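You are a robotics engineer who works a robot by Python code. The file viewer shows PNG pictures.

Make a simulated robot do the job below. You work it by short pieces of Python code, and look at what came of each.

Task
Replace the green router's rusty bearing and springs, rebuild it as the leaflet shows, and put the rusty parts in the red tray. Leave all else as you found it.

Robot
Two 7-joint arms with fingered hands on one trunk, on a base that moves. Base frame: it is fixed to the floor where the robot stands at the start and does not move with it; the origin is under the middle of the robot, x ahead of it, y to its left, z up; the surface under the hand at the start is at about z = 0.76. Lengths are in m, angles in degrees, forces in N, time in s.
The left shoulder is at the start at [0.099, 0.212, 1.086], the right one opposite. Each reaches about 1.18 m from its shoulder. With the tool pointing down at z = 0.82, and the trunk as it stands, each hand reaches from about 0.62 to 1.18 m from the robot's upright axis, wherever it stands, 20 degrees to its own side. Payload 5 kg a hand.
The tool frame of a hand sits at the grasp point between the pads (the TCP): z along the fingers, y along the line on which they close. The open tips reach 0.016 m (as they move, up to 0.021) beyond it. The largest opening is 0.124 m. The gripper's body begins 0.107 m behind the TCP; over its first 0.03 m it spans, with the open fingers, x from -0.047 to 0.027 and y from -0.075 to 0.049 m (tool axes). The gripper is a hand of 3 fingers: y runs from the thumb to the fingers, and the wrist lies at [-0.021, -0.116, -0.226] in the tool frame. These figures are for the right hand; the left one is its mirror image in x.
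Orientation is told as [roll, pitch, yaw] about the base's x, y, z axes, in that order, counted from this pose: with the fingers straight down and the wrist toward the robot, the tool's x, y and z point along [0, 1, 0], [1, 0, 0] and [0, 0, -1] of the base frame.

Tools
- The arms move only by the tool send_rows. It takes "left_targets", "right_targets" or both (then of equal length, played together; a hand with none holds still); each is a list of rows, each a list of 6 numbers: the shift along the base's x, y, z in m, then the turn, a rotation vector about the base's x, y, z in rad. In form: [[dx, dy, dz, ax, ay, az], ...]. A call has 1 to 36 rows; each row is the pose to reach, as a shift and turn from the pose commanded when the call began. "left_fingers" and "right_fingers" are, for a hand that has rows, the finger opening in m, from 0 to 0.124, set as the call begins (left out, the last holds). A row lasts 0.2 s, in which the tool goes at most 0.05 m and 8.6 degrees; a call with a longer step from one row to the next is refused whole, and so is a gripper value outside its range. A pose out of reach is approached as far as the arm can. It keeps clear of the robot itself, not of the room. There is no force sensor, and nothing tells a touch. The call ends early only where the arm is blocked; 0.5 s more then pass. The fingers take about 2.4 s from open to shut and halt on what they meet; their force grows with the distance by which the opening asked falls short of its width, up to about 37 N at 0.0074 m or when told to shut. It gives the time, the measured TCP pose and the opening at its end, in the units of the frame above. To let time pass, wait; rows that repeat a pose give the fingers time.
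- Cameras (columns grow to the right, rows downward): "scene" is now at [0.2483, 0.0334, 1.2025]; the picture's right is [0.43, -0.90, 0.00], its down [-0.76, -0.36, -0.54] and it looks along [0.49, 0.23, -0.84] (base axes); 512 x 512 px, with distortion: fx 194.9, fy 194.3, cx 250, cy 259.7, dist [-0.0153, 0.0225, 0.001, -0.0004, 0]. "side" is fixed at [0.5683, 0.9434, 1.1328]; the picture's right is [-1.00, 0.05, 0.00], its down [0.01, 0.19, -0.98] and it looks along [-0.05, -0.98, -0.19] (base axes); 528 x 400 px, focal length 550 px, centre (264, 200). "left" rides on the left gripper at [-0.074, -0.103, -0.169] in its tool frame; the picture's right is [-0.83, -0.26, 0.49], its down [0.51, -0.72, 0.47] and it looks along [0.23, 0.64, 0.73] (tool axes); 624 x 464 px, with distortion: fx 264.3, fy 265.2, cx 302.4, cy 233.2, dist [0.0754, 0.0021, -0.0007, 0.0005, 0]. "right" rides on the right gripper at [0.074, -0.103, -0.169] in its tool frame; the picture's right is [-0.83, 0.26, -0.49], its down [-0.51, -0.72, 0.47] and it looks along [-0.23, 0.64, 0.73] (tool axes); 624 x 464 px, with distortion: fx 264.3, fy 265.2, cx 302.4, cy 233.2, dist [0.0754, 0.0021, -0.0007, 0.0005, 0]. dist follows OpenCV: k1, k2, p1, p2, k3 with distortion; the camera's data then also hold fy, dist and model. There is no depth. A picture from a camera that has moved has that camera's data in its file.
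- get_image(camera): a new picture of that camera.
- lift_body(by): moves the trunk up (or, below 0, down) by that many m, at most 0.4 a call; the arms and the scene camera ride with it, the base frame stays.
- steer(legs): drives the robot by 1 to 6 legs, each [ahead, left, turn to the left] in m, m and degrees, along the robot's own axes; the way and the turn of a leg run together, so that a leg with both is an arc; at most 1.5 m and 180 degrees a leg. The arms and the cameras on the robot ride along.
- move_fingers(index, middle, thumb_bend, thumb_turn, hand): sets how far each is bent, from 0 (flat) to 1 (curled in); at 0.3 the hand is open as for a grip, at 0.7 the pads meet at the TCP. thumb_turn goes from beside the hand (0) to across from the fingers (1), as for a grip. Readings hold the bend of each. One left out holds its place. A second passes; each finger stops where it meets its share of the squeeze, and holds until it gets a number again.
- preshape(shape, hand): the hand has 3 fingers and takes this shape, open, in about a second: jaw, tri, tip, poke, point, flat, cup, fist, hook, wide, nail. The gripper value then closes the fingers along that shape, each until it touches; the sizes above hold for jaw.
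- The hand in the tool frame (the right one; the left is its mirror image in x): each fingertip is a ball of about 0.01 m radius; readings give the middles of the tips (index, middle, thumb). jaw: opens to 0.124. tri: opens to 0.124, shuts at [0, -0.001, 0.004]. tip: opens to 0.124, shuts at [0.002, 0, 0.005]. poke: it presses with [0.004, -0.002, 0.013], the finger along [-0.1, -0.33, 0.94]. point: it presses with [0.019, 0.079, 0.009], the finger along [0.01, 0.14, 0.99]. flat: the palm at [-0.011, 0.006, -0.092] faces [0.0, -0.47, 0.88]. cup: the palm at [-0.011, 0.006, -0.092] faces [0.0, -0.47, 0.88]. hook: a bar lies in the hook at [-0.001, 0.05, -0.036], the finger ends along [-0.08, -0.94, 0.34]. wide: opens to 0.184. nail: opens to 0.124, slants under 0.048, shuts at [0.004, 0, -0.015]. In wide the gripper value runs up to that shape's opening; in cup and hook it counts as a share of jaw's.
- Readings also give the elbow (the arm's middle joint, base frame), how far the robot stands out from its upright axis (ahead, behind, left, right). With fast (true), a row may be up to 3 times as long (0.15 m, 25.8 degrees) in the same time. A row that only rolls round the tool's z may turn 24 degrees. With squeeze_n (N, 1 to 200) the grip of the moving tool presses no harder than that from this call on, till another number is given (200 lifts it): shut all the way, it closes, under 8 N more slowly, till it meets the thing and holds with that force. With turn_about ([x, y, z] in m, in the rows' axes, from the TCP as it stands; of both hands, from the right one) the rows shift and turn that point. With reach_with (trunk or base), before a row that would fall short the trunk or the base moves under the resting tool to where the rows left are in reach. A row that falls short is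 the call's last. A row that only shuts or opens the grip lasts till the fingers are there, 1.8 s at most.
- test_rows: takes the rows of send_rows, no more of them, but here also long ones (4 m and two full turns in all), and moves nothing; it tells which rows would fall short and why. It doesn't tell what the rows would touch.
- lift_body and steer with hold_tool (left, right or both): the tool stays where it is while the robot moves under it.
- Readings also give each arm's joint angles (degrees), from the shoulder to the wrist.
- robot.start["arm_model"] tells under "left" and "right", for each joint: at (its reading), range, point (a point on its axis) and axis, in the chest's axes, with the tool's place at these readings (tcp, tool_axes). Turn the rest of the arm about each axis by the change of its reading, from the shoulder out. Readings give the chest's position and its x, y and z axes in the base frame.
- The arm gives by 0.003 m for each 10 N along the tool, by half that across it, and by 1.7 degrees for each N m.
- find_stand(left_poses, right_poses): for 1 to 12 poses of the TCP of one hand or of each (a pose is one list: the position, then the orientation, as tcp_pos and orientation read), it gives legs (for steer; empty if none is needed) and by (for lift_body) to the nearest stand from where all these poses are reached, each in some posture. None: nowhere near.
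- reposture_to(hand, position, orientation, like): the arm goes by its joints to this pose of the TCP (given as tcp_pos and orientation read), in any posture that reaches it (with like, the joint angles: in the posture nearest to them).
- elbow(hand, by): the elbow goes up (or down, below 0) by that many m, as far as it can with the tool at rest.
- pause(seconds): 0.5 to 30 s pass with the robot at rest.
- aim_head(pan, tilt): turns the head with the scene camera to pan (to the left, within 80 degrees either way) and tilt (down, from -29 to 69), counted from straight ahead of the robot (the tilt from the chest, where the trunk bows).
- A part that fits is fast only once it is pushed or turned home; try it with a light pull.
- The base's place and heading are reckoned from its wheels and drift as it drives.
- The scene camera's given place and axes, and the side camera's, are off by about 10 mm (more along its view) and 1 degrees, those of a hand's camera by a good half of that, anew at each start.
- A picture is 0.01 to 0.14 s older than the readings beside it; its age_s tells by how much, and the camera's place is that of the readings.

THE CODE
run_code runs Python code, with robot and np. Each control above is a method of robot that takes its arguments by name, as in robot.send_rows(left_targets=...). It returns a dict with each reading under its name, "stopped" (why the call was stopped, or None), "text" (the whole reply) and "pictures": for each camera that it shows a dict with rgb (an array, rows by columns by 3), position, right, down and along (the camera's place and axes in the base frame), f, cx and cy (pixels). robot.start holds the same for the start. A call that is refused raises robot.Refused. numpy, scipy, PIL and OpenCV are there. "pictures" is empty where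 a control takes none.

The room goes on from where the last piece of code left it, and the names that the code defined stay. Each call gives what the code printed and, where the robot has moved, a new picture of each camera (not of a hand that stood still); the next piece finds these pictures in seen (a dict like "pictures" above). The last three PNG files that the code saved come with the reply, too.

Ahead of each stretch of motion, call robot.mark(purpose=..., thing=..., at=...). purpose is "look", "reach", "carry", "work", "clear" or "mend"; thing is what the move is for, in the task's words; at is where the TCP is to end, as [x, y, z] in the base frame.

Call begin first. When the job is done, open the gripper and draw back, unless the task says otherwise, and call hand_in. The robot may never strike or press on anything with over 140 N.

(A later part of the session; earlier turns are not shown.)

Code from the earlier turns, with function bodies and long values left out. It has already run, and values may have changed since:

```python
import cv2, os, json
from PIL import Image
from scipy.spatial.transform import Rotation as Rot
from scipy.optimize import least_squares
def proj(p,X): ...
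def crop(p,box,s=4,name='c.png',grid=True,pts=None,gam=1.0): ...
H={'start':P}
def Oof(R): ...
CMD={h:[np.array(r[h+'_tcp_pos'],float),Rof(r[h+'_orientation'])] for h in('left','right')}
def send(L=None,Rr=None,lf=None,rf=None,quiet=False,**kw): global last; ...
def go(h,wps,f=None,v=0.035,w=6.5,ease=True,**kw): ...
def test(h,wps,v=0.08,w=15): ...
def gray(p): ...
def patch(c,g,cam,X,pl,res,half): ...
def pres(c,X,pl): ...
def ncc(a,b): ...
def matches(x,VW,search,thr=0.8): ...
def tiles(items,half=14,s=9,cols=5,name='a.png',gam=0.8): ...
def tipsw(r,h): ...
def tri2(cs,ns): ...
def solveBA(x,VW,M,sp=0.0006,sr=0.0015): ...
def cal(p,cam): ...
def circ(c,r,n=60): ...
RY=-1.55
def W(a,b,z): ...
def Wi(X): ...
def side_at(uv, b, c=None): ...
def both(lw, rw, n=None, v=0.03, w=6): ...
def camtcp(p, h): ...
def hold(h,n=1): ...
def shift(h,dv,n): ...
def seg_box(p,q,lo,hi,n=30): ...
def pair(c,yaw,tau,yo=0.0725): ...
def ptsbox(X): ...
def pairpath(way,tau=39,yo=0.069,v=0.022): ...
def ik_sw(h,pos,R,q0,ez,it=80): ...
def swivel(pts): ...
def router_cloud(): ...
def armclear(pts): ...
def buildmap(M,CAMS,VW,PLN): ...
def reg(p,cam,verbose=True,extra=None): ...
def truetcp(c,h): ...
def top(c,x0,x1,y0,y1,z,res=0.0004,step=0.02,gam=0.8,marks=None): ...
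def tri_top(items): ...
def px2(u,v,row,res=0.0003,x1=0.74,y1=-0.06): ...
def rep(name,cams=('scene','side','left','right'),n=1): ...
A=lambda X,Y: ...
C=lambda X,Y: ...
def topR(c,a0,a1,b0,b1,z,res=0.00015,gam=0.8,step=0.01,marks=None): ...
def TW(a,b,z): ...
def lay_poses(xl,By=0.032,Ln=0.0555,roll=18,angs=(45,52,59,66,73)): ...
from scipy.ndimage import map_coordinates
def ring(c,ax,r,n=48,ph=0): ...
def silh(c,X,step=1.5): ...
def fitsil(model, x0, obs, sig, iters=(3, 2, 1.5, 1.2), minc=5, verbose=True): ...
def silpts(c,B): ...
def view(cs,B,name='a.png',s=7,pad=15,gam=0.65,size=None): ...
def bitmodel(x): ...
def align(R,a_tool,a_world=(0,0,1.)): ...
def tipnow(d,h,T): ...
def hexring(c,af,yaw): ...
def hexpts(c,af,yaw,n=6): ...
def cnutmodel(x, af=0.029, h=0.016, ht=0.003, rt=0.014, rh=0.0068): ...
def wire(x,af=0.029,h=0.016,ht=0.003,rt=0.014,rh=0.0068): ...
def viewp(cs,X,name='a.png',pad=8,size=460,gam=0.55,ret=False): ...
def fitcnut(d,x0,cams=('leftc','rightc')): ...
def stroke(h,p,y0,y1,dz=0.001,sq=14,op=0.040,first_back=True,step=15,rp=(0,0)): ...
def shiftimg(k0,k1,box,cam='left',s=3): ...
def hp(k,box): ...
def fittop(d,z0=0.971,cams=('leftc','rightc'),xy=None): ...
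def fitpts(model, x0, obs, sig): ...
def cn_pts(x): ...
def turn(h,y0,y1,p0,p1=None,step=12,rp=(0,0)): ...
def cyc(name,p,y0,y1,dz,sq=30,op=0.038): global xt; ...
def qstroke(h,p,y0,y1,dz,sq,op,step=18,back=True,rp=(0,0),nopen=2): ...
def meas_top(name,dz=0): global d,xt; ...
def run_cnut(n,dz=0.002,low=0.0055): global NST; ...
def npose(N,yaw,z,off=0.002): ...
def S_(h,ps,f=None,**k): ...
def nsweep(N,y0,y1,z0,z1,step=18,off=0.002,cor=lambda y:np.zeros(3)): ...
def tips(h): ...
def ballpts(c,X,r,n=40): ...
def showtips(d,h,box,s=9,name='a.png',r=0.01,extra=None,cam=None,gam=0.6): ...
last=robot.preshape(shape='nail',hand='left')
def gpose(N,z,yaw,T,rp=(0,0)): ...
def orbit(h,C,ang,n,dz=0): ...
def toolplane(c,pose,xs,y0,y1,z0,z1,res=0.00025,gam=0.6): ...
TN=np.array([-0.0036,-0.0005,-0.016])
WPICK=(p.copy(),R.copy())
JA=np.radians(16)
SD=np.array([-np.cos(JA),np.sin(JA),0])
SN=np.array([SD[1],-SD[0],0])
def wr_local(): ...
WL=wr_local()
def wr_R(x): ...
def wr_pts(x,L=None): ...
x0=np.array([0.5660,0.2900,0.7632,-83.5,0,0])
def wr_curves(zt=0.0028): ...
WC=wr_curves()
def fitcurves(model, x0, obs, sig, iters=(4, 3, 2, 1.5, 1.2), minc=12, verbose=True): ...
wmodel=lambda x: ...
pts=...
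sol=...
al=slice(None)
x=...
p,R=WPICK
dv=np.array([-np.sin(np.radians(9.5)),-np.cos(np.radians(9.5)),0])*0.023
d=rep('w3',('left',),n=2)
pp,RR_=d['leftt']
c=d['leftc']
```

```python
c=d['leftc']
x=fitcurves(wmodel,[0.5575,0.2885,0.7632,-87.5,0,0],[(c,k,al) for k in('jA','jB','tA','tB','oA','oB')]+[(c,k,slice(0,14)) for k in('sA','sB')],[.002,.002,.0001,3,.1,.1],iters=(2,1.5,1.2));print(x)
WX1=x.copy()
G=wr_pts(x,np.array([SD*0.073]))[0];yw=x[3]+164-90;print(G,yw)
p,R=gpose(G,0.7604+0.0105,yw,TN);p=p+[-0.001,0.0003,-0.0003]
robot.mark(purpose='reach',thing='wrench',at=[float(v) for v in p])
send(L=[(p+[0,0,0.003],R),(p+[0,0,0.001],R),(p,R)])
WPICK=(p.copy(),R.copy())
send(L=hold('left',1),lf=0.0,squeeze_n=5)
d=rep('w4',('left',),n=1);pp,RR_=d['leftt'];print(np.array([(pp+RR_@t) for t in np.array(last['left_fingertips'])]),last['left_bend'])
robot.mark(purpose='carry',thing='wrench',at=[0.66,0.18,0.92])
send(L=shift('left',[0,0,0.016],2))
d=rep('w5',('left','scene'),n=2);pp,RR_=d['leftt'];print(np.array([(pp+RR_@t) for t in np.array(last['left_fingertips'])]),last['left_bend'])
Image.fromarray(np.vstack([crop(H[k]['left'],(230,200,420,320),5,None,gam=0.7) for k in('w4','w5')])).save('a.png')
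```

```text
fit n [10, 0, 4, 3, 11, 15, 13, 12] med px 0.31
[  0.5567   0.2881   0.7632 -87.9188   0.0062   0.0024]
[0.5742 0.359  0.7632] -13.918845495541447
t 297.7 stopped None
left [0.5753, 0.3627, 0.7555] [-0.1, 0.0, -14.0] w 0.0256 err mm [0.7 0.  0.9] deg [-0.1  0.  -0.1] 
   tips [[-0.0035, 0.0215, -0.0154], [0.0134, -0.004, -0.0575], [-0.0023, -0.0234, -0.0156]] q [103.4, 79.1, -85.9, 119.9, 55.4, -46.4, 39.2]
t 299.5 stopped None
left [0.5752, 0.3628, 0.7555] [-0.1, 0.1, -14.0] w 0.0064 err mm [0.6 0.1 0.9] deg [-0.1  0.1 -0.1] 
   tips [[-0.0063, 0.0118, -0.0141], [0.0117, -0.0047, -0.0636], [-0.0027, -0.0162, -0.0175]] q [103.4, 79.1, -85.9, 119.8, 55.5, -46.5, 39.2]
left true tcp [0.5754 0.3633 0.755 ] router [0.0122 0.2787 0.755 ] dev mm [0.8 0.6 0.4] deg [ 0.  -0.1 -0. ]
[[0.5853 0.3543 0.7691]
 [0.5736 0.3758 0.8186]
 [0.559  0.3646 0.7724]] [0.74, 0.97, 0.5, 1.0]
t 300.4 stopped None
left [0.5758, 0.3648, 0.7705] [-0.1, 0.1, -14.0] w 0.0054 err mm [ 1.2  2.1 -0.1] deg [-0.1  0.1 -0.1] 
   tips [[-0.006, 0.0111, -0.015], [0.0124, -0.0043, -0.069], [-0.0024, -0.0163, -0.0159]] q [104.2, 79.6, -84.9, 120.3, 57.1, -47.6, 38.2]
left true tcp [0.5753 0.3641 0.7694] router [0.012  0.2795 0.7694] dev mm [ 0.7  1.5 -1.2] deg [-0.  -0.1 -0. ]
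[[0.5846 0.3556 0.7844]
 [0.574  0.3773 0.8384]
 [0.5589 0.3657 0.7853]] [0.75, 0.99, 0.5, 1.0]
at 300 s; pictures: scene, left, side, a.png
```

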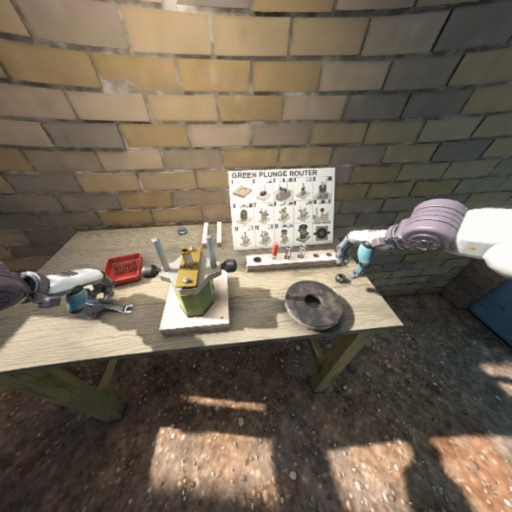

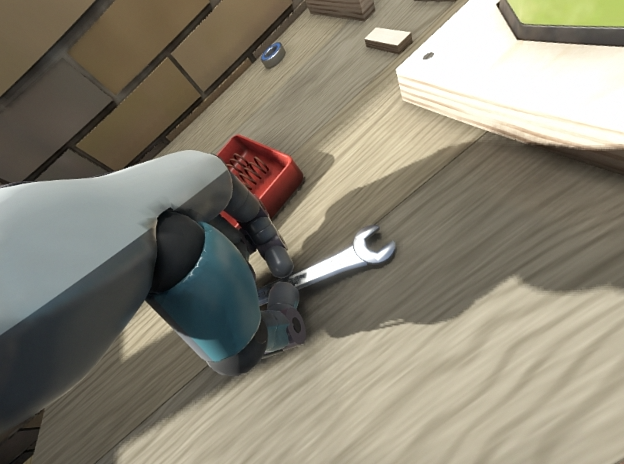

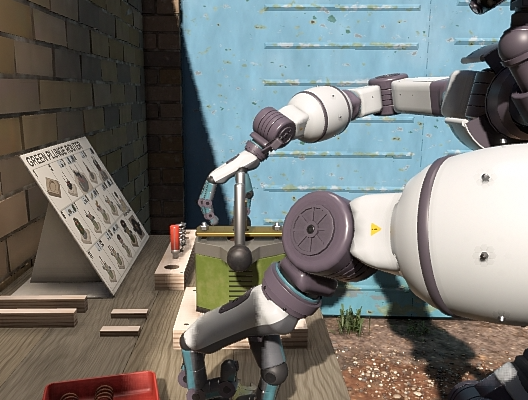

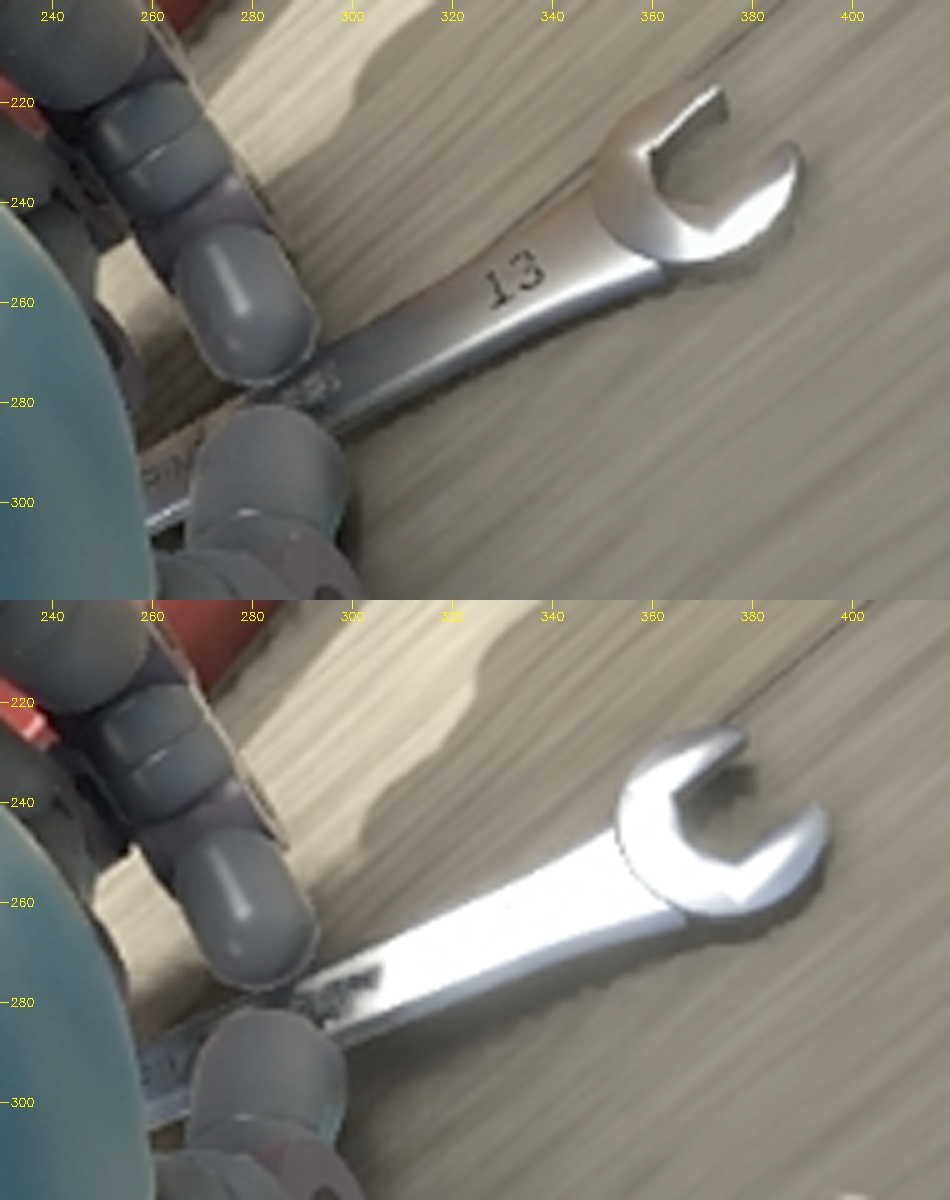

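```python
c=H['w4']['leftc']
x4=fitcurves(wmodel,WX1,[(c,k,al) for k in('jA','jB','tA','tB','oA','oB')]+[(c,k,slice(0,14)) for k in('sA','sB')],[.002,.002,.0001,3,.1,.1],iters=(3,2,1.5,1.2));print(x4)
c=H['w5']['leftc']
pts=[((378.5,227.5),[0.0098,0.0068,.0028]),((365,239),[-0.0039,0.0068,.0028]),((377,252),[-0.0039,-0.0068,.0028]),((392.5,240.5),[0.0098,-0.0068,.0028]),((284,283.5),SD*0.073)]
sol=least_squares(lambda x:np.r_[np.concatenate([proj(c,wr_pts(x,np.array([L])))[0]-uv for uv,L in pts]),(wr_pts(x,np.array([SD*0.073]))[0,2]-0.778)/0.001],[0.556,0.292,0.767,-88,10,0],x_scale=[.001]*3+[1]*3);print(sol.x,sol.fun.round(1))
x5=fitcurves(wmodel,sol.x,[(c,k,al) for k in('jA','jB','tA','tB','oA','oB')]+[(c,k,slice(0,14)) for k in('sA','sB')],[.002,.002,.001,3,3,15]);print(x5)
Image.fromarray(np.vstack([crop(H[k]['left'],(230,200,420,320),5,None,gam=0.9,pts=proj(H[k]['leftc'],np.vstack(list(wmodel(xx).values())))) for k,xx in(('w4',x4),('w5',x5))])).save('a.png')
crop(H['w5']['scene'],(60,280,150,330),12,'b.png',gam=0.8,pts=proj(H['w5']['scenec'],wr_pts(x5)[::3]))
```

```text
fit n [10, 1, 4, 2, 9, 15, 10, 13] med px 0.3
[  0.5556   0.2891   0.7632 -88.2342   0.01     0.0092]
[  0.5514   0.2922   0.7702 -90.0986   6.8339   7.9341] [ 0.4  0.1 -1.   0.4 -0.3  0.5 -0.3 -0.3  1.7 -0.4  0.8]
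fit n [1, 10, 4, 4, 11, 16, 0, 11] med px 0.33
[  0.5518   0.293    0.7674 -88.5533  14.4775  -0.9572]
at 300 s; pictures: a.png, b.png
```

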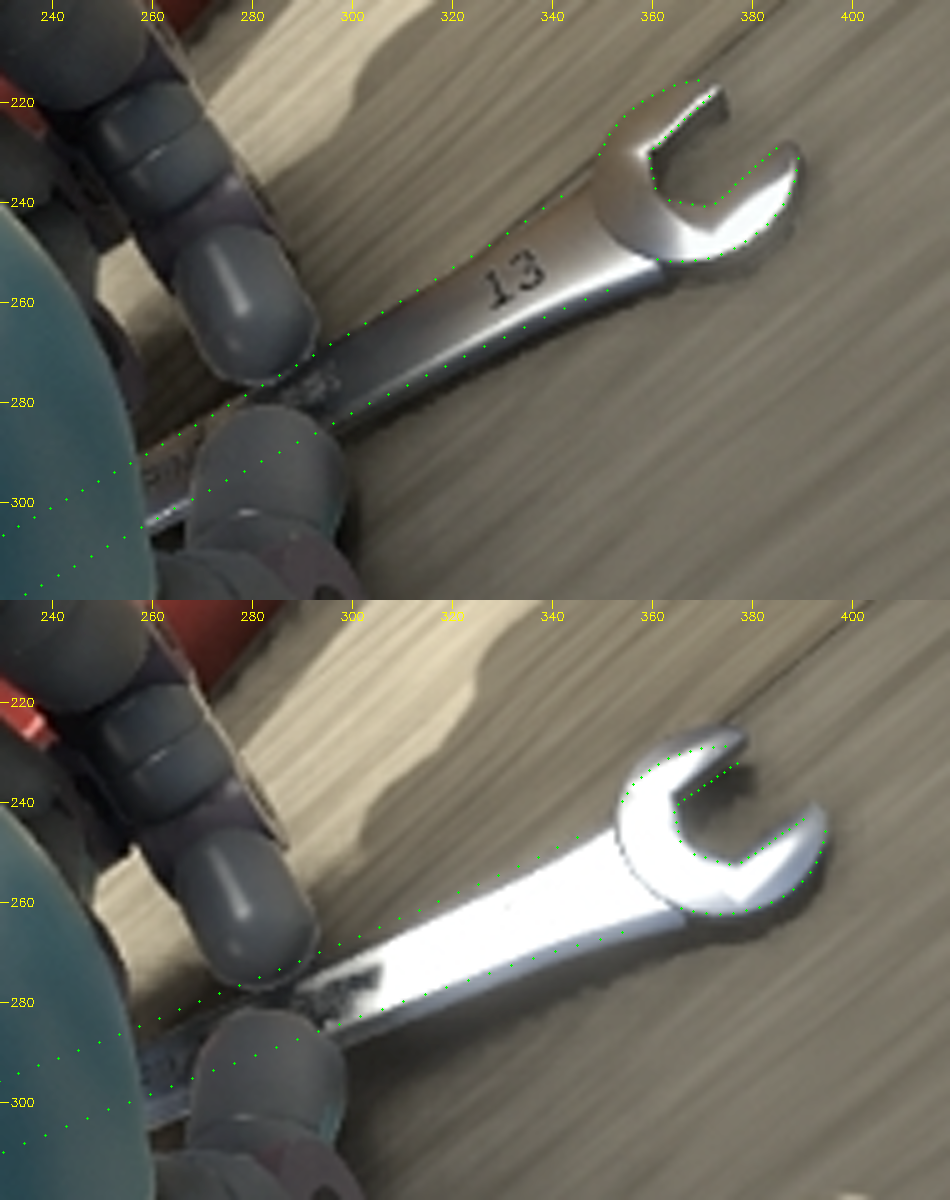

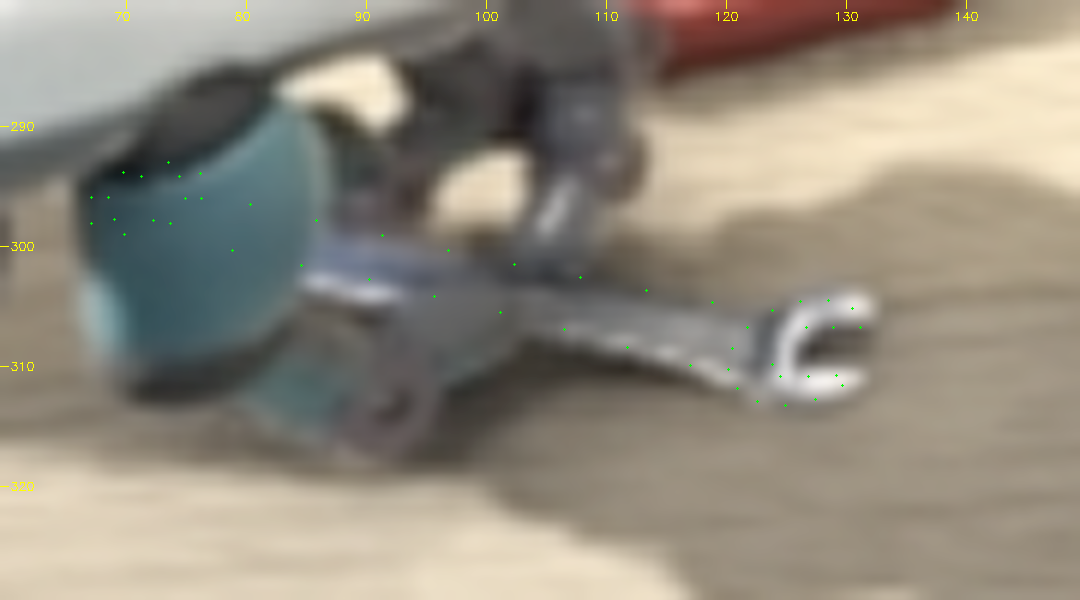

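```python
send(L=shift('left',[0,0,0.024],3))
d=rep('w6',('left','scene','side'),n=2);pp,RR_=d['leftt'];print(np.array([(pp+RR_@t) for t in np.array(last['left_fingertips'])]),last['left_bend'])
Image.fromarray(np.vstack([crop(H[k]['left'],(230,200,420,320),5,None,gam=0.7) for k in('w5','w6')])).save('a.png')
crop(d['side'],(170,330,300,400),8,'b.png',gam=0.6)
```

```text
t 301.4 stopped None
left [0.5742, 0.362, 0.7949] [-0.1, 0.0, -14.0] w 0.0054 err mm [-0.4 -0.7  0.3] deg [-0.1  0.  -0.1] 
   tips [[-0.0067, 0.01, -0.0147], [0.0124, -0.0043, -0.069], [-0.0024, -0.0163, -0.0159]] q [105.5, 80.2, -83.1, 121.3, 59.7, -50.0, 36.9]
left true tcp [0.5755 0.3625 0.7942] router [0.0122 0.278  0.7942] dev mm [ 0.9 -0.1 -0.4] deg [ 0.  -0.1  0. ]
[[0.5835 0.3536 0.8089]
 [0.5741 0.3756 0.8632]
 [0.559  0.3641 0.8101]] [0.75, 0.99, 0.5, 1.0]
at 301 s; pictures: scene, left, side, a.png, b.png
```

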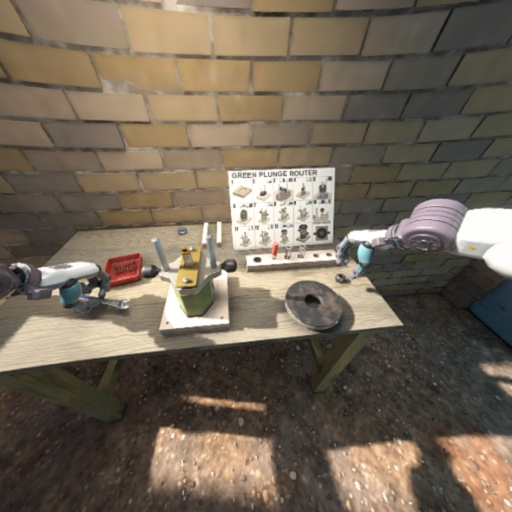

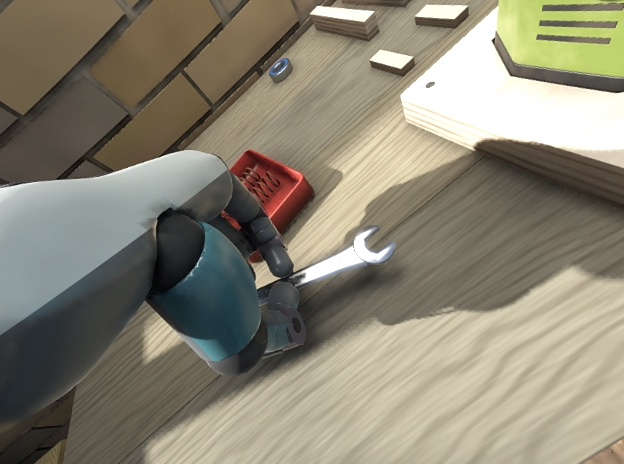

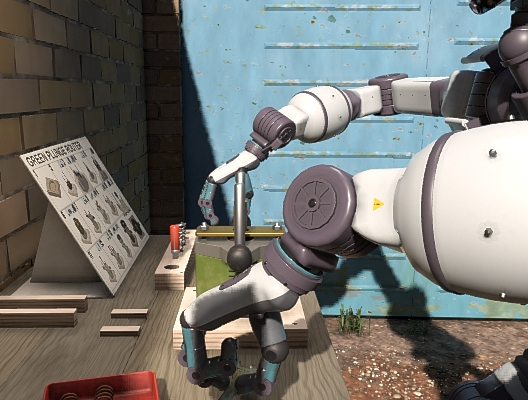

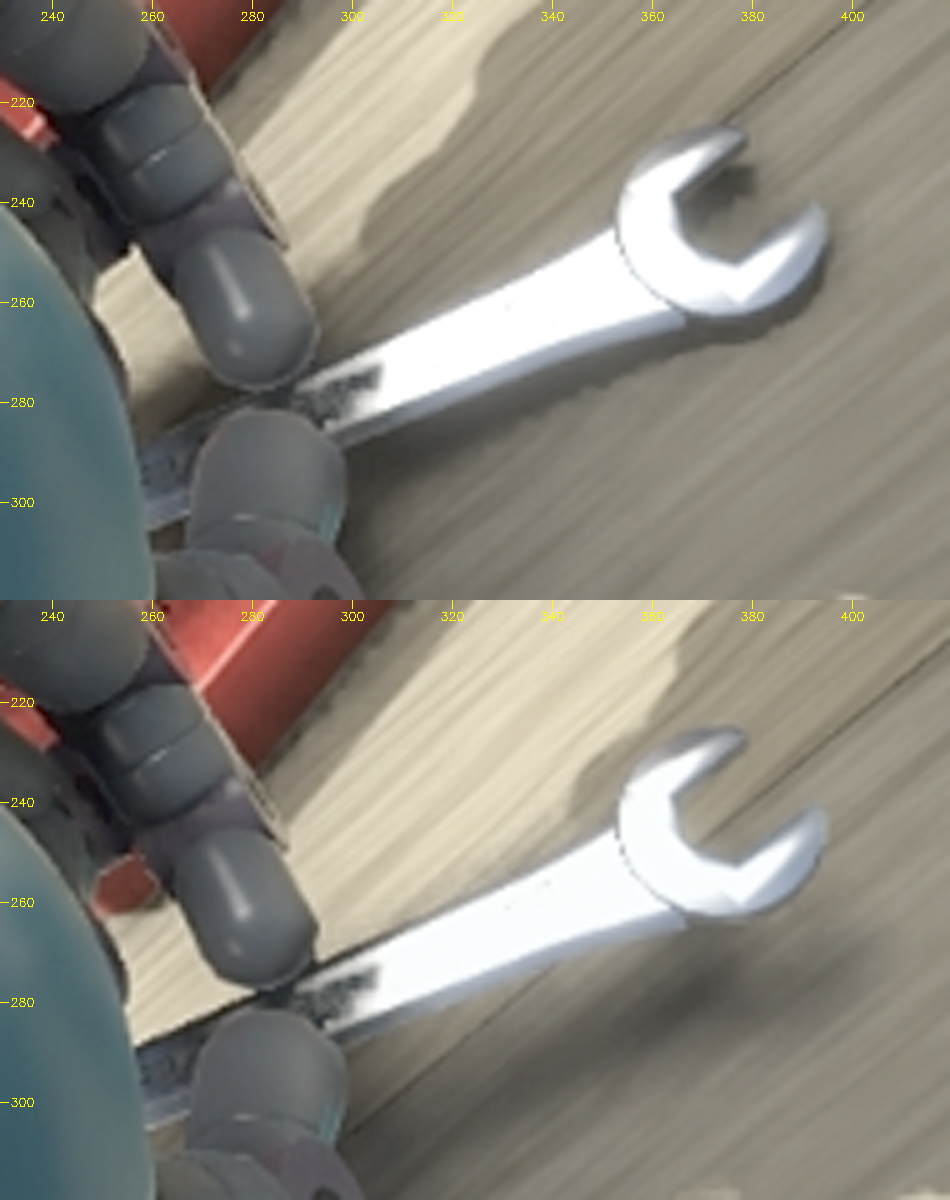

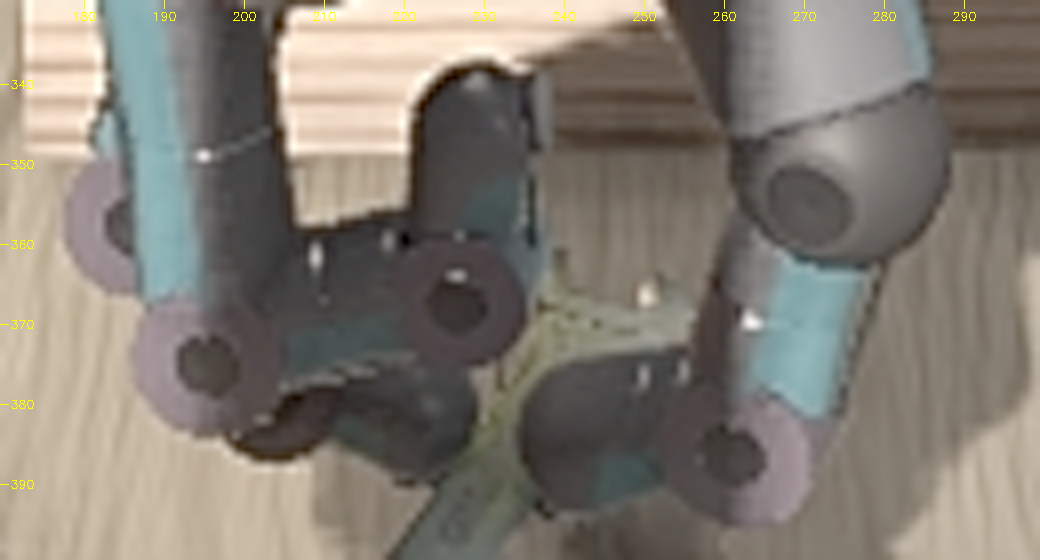

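```python
c=H['w6']['leftc'];pp,RR_=H['w6']['leftt']
xs=np.array([0.5515,0.2905,0.794,-89.5,8,8])
x6=fitcurves(wmodel,xs,[(c,k,al) for k in('jA','jB','tA','tB','oA','oB')]+[(c,k,slice(0,14)) for k in('sA','sB')],[.002,.002,.002,3,4,10],iters=(3,2,1.5,1.2));print(x6)
crop(c,(230,200,420,320),5,'a.png',gam=0.9,pts=proj(c,np.vstack(list(wmodel(x6).values()))))
def inhand(x,pose):
    pp,R=pose;return R.T@(x[:3]-pp),R.T@wr_R(x)
def wr_tcp(J,mouth,WH,pitch=0,roll=0):
    Rw=wr_R([0,0,0,mouth,pitch,roll]);R=Rw@WH[1].T;return np.array(J)-R@WH[0],R
def wr_x(pose,WH):
    pp,R=pose;Rw=R@WH[1]
    s=least_squares(lambda a:Rot.from_matrix(wr_R([0,0,0,*a]).T@Rw).as_rotvec(),[np.degrees(np.arctan2(Rw[1,0],Rw[0,0])),0,0]);return np.r_[pp+R@WH[0],s.x]
WH=inhand(x6,(pp,RR_));print(WH)
p,R=wr_tcp(W(0.058+0.03,0,0.934),180+RY,WH);print(p,Oof(R))
p0,R0_=CMD['left']
wps=[(p0+[0.01,-0.005,0.06],R0_),(np.array([0.65,0.29,0.94]),[0,0,-35]),(np.array([0.715,0.17,0.96]),[0,0,-75]),(p+[0.003,0.01,0.015],R),(p,R)]
print(test('left',wps))
```

```text
fit n [3, 10, 4, 4, 11, 16, 14, 3] med px 0.37
[  0.5508   0.2919   0.7936 -83.0904  18.1568  -1.157 ]
(array([-0.0745, -0.007 ,  0.0005]), array([[-0.8857,  0.3473, -0.3081],
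       [ 0.3503,  0.9354,  0.0476],
       [ 0.3048, -0.0658, -0.9501]]))
[0.7064 0.0485 0.9118] [ -17.9682   -2.7287 -112.0775]
every row is in reach
left fingertips at the last pose, as now bent (base frame): [[0.703, 0.041, 0.928], [0.74, 0.043, 0.973], [0.716, 0.063, 0.927]]
at 301 s; pictures: scene, side, a.png
```

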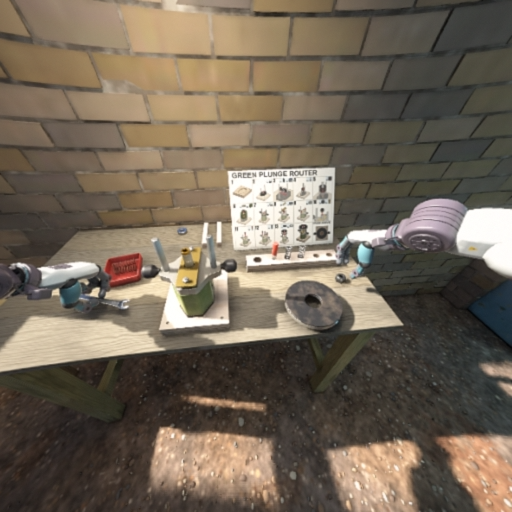

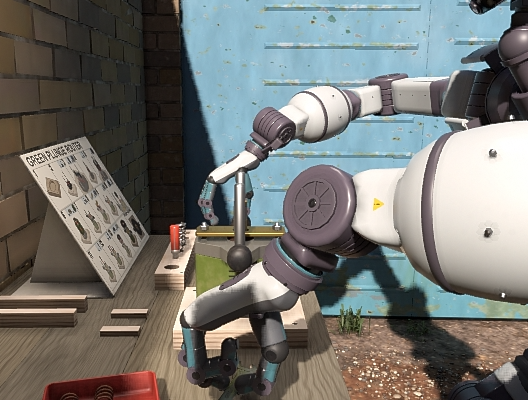

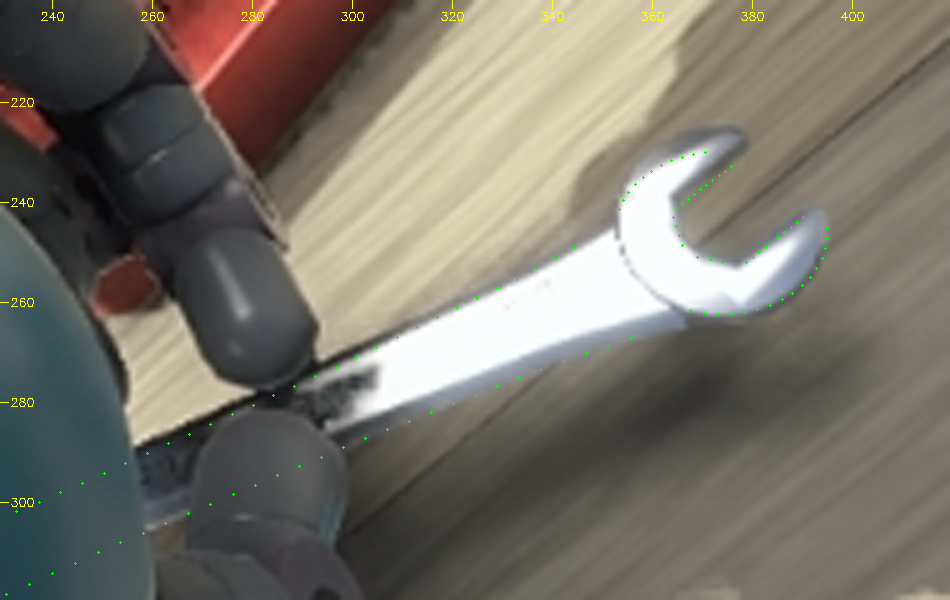

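```python
c=H['w6']['leftc'];pp,RR_=H['w6']['leftt']
pts=[((378.5,227.5),[0.0098,0.0068,.0028]),((364.5,239),[-0.0039,0.0068,.0028]),((377.2,252.3),[-0.0039,-0.0068,.0028]),((392.5,241),[0.0098,-0.0068,.0028]),((296,280.5),SD*0.0635)]
sol=least_squares(lambda x:np.r_[np.concatenate([proj(c,wr_pts(x,np.array([L])))[0]-uv for uv,L in pts]),(wr_pts(x,np.array([SD*0.073]))[0,2]-0.8015)/0.001],[0.556,0.292,0.79,-88,10,0],x_scale=[.001]*3+[1]*3);print(sol.x,sol.fun.round(1))
WH=inhand(sol.x,(pp,RR_))
p,R=wr_tcp(W(0.058+0.03,0,0.936),180+RY,WH);print(p,Oof(R))
robot.mark(purpose='carry',thing='wrench',at=[float(v) for v in p])
p0,R0_=CMD['left']
wps=[(p0+[0.01,-0.005,0.06],R0_),(np.array([0.65,0.29,0.94]),[0,0,-35]),(np.array([0.715,0.17,0.96]),[-3,0,-75]),(p+[0.003,0.01,0.015],R),(p,R)]
go('left',wps,v=0.03,w=7)
d=rep('w7',('left','scene','side'),n=3)
x=wr_x(d['leftt'],WH);print(x,Wi(x[:3]))
crop(d['left'],(250,200,450,330),5,'a.png',gam=0.9,pts=proj(d['leftc'],wr_pts(x)))
crop(d['side'],(65,190,215,250),8,'b.png',gam=0.7,pts=proj(d['sidec'],wr_pts(x)))
```

```text
[  0.5507   0.2908   0.7961 -89.9656   4.7761   9.9477] [ 0.2 -0.1 -0.7  0.8 -0.4  0.8 -0.2 -0.7  1.5 -0.5  0.7]
[0.7147 0.0575 0.9272] [  -4.3682   10.0261 -105.4313]
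t 305.9 stopped None
left [0.7148, 0.0574, 0.9264] [-4.4, 10.2, -105.5] w 0.0054 err mm [ 0.1 -0.1 -0.8] deg [ 0.2 -0.  -0.1] 
   tips [[-0.0054, 0.0107, -0.0147], [0.0124, -0.0043, -0.069], [-0.0035, -0.0163, -0.0162]] q [121.1, 28.6, -78.5, 75.2, 109.5, -87.8, -56.1]
left true tcp [0.7135 0.0565 0.9263] router [ 0.1585 -0.0242  0.9263] dev mm [-1.2 -0.9 -1. ] deg [ 0.1 -0.1  0. ]
[  0.6424   0.0817   0.935  178.4516   0.0391  -0.108 ] [ 0.0868 -0.001   0.935 ]
at 306 s; pictures: scene, left, side, a.png, b.png
```

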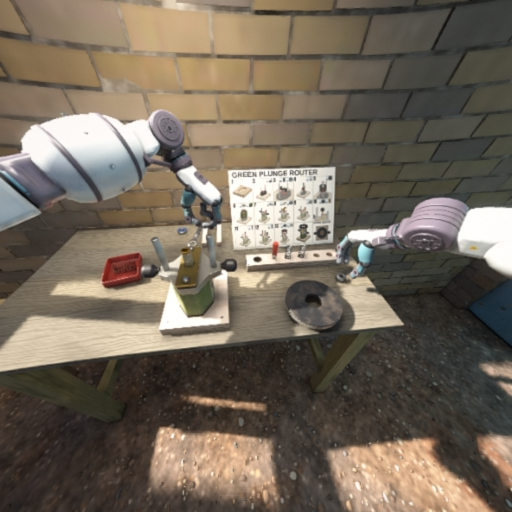

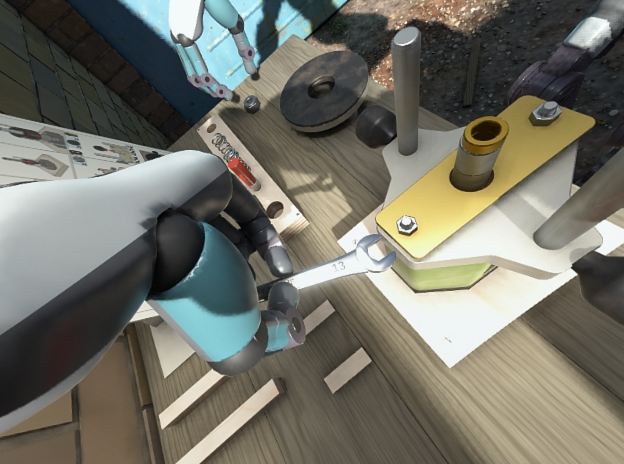

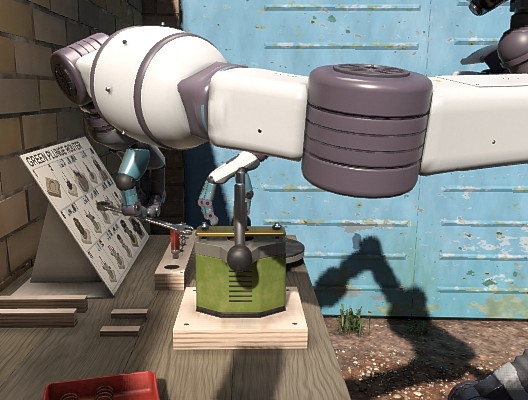

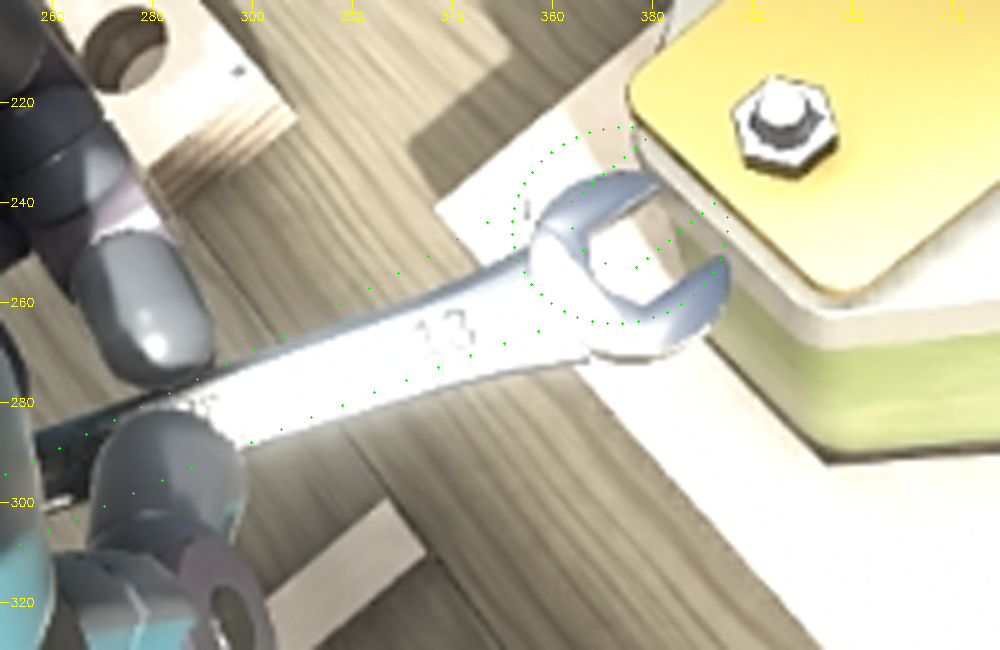

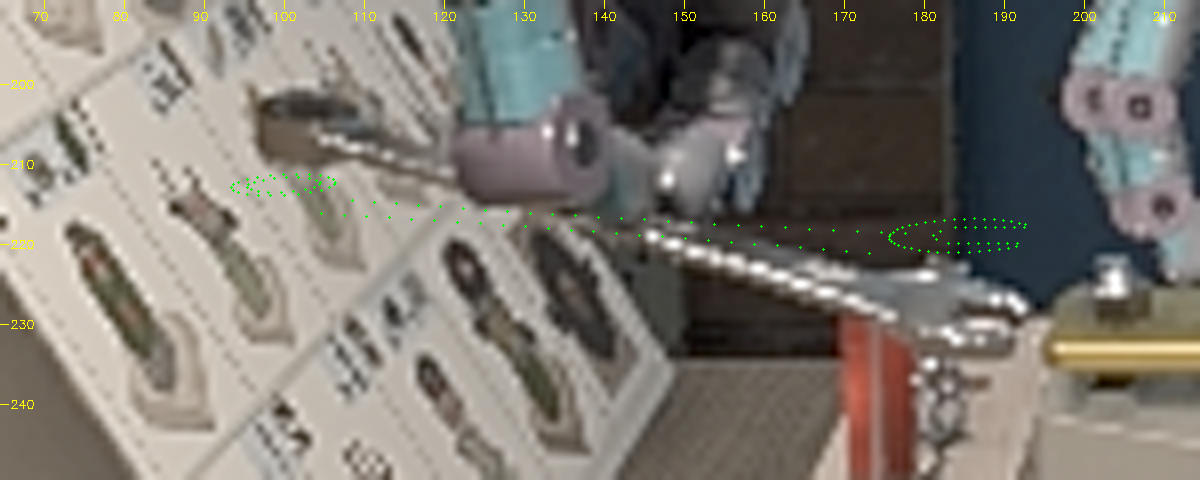

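```python
crop(d['left'],(345,222,405,282),14,'a.png',gam=1.6)
crop(d['side'],(165,212,210,242),22,'b.png',gam=0.7)
crop(d['side'],(90,192,130,222),22,'c.png',gam=0.7)
```

```text
at 306 s; pictures: a.png, b.png, c.png
```

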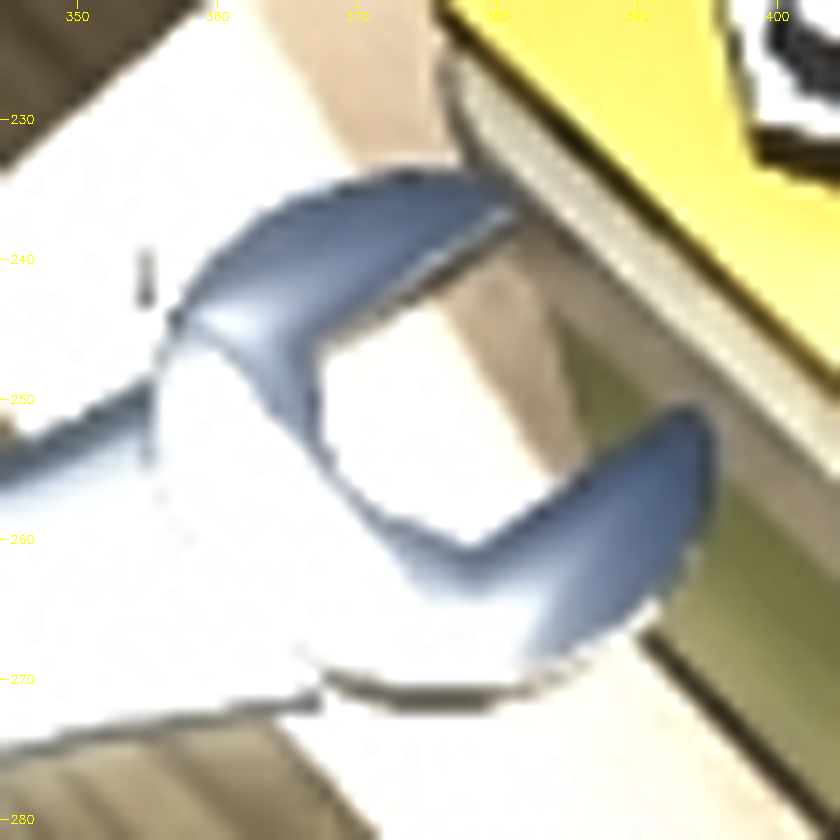

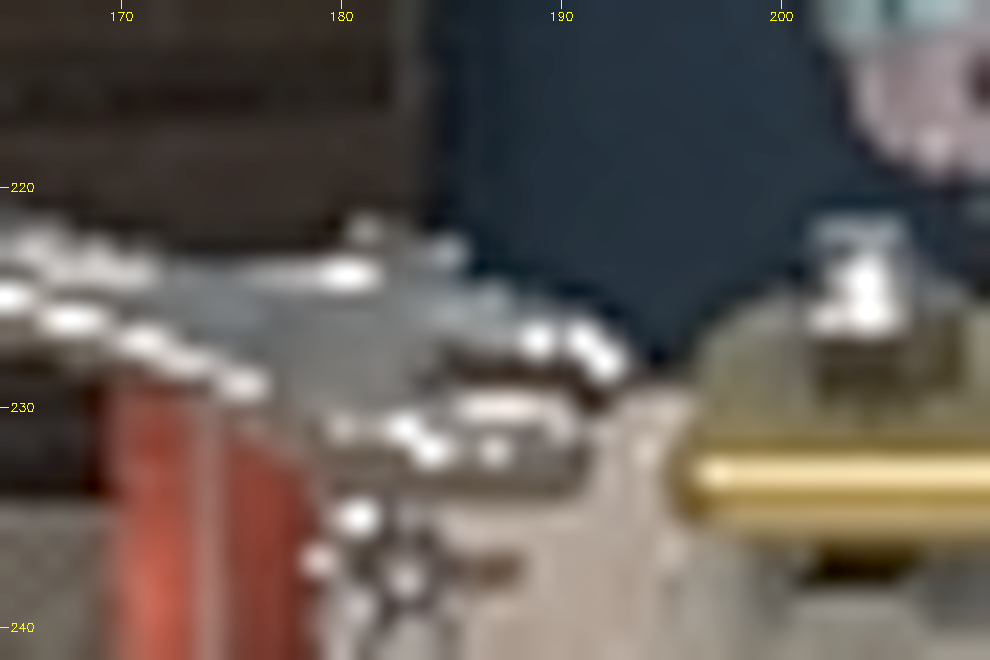

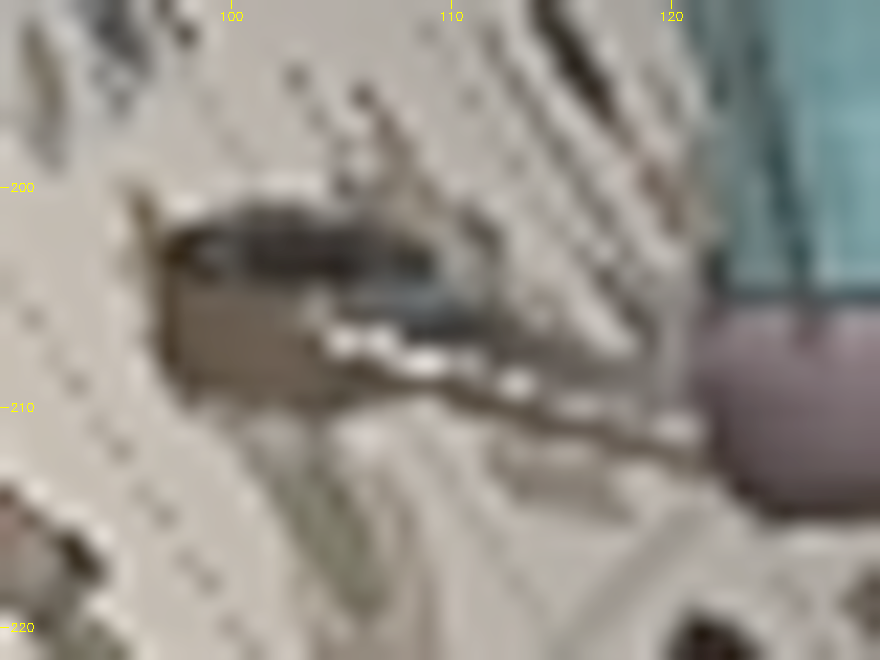

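```python
TA=[0.0098,0.0068,.0028];CA=[-0.0039,0.0068,.0028];CB=[-0.0039,-0.0068,.0028];TB=[0.0098,-0.0068,.0028]
def wfit(obs,x0,lines=(),prior=None):
    def f(x):
        o=[(proj(c,wr_pts(x,np.array([L])))[0]-uv)/s for c,uv,L,s in obs]
        for c,uv,La,Lb,s in lines:
            a,b=proj(c,wr_pts(x,np.array([La,Lb])));t=(b-a)/np.linalg.norm(b-a);o.append([np.cross(t,np.array(uv)-a)/s])
        if prior is not None: o.append(prior(x))
        return np.concatenate(o)
    s=least_squares(f,x0,x_scale=[.001]*3+[1]*3);print(s.x,s.fun.round(1));return s.x
cl,cs=d['leftc'],d['sidec']
x7=wfit([(cl,(381.3,236.3),TA,.5),(cl,(366.5,245.7),CA,.5),(cl,(378,260.7),CB,.5),(cl,(393.3,250.3),TB,.5),(cs,(192.3,227.5),TA,.7),(cs,(190.8,230.5),TB,.7),(cs,(190.8,233.5),[0.0098,-0.0068,-.0028],.7),(cs,(103,206),SD*0.152-[0,0,0.002],.7)],x,
  lines=[(cl,(298,281),SD*0.02,SD*0.1,.5),(cl,(340,266),SD*0.02,SD*0.1,.5)]+[(cs,uv,SD*0.03-SN*0.0075+[0,0,0.001],SD*0.13-SN*0.0058+[0,0,0.001],0.5) for uv in((109,208),(120,211),(146,219),(168,226))])
print(Wi(x7[:3]));WH=inhand(x7,d['leftt']);print(WH,WH[0]+WH[1]@(SD*0.073))
crop(d['left'],(250,200,450,330),5,'a.png',gam=1.2,pts=proj(d['leftc'],wr_pts(x7)))
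crop(d['side'],(85,190,215,250),9,'b.png',gam=0.7,pts=proj(d['sidec'],wr_pts(x7)))
p,R=wr_tcp(W(0.058+0.03,0,0.936),180+RY,WH);print(p,Oof(R))
```

```text
[  0.6438   0.0819   0.9206 177.8612  12.0595   5.2079] [-0.7  0.5  0.3  2.2  1.6 -0.1  0.3 -0.5 -0.1 -0.3  0.5  0.  -0.2  0.3 -3.  -0.3 -1.2 -1.9 -0.   0.6  0.4 -0.3]
[ 0.0881 -0.0008  0.9206]
(array([-0.0732, -0.0048,  0.0121]), array([[-0.9444,  0.1816, -0.2739],
       [ 0.2568,  0.9279, -0.2703],
       [ 0.2051, -0.3256, -0.923 ]])) [-0.0033 -0.0041 -0.0088]
[0.7135 0.059  0.9258] [ -16.5287   15.6818 -107.0219]
at 306 s; pictures: a.png, b.png
```

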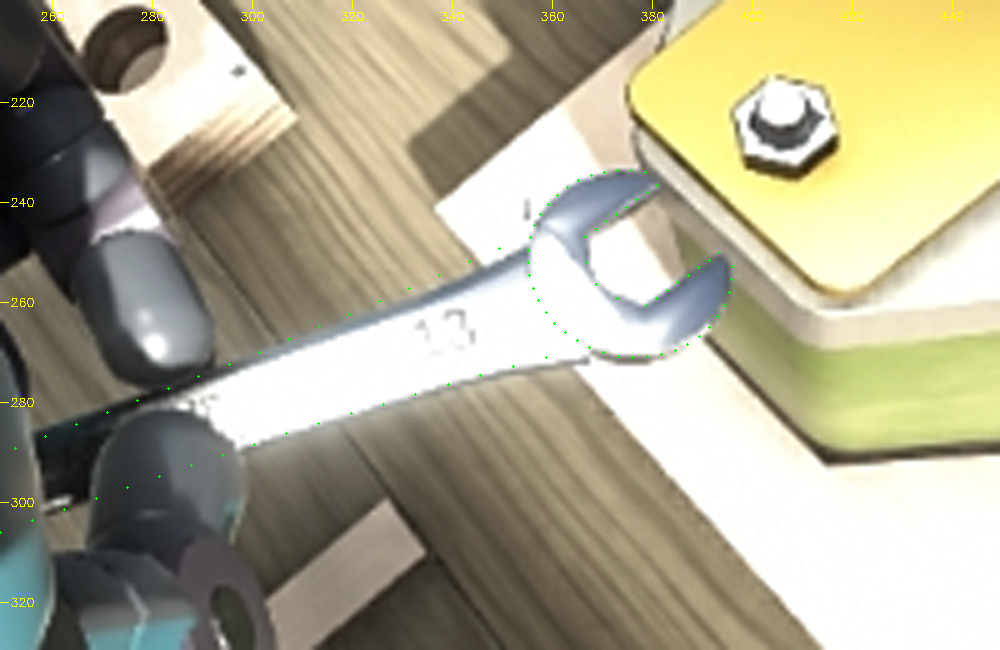

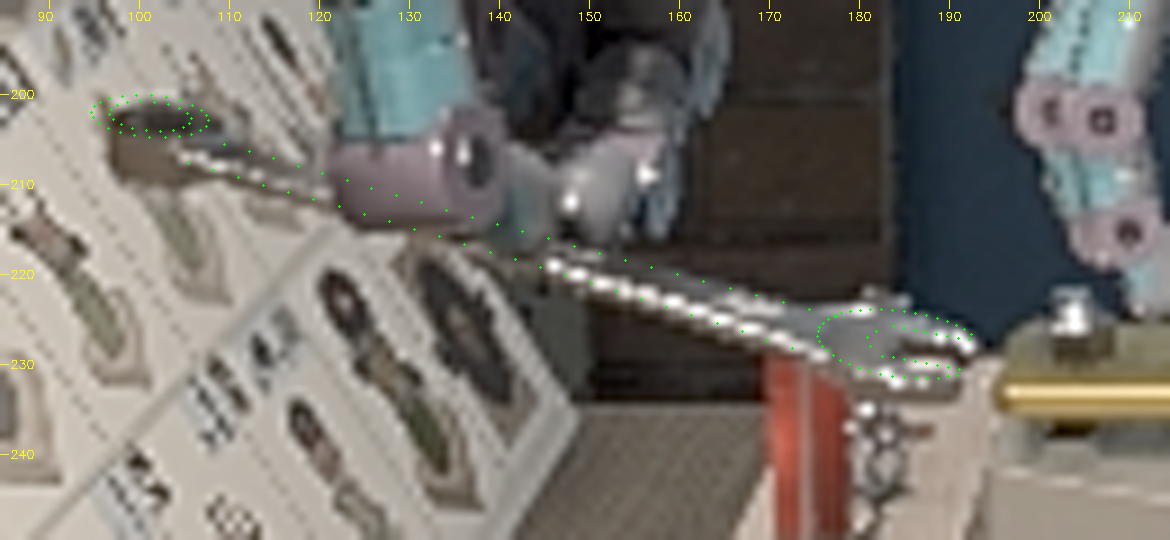

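```python
robot.mark(purpose='reach',thing='far stud nut',at=[float(v) for v in wr_tcp(W(0.058,0.0005,0.9242),180+RY,WH)[0]])
pa,Ra=wr_tcp(W(0.058+0.028,0.0005,0.931),180+RY,WH);pb,Rb=wr_tcp(W(0.058+0.021,0.0005,0.928),180+RY,WH)
cor=np.array([0.001,0.0008,0.0008])
go('left',[(pa+cor,Ra),(pb+cor,Rb)],v=0.006,w=4)
def wlook(name,n=3):
    global d,x
    d=rep(name,('left','side'),n=n);x=wr_x(d['leftt'],WH);print('pred',x,Wi(x[:3]))
    m=proj(d['leftc'],x[:3])[0].astype(int);ms=proj(d['sidec'],x[:3])[0].astype(int)
    crop(d['left'],(m[0]-35,m[1]-40,m[0]+45,m[1]+30),12,'a.png',gam=1.4,pts=proj(d['leftc'],wr_pts(x)))
    crop(d['side'],(ms[0]-95,ms[1]-25,ms[0]+35,ms[1]+20),9,'b.png',gam=0.7,pts=proj(d['sidec'],wr_pts(x)))
wlook('w8')
```

```text
t 307.6 stopped None
left [0.705, 0.0605, 0.9188] [-16.7, 15.7, -107.0] w 0.0054 err mm [-0.5 -0.1  0.2] deg [0.1 0.2 0.1] 
   tips [[-0.0054, 0.0107, -0.0147], [0.0124, -0.0043, -0.069], [-0.0035, -0.0163, -0.0162]] q [122.2, 23.0, -81.6, 66.7, 111.1, -97.8, -52.8]
left true tcp [0.704  0.061  0.9191] router [ 0.1489 -0.02    0.9191] dev mm [-1.5  0.4  0.5] deg [ 0.1 -0.1  0.1]
pred [  0.6341   0.0844   0.9292 178.5995   0.067   -0.1055] [0.0784 0.0015 0.9292]
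at 308 s; pictures: scene, left, side, a.png, b.png
```

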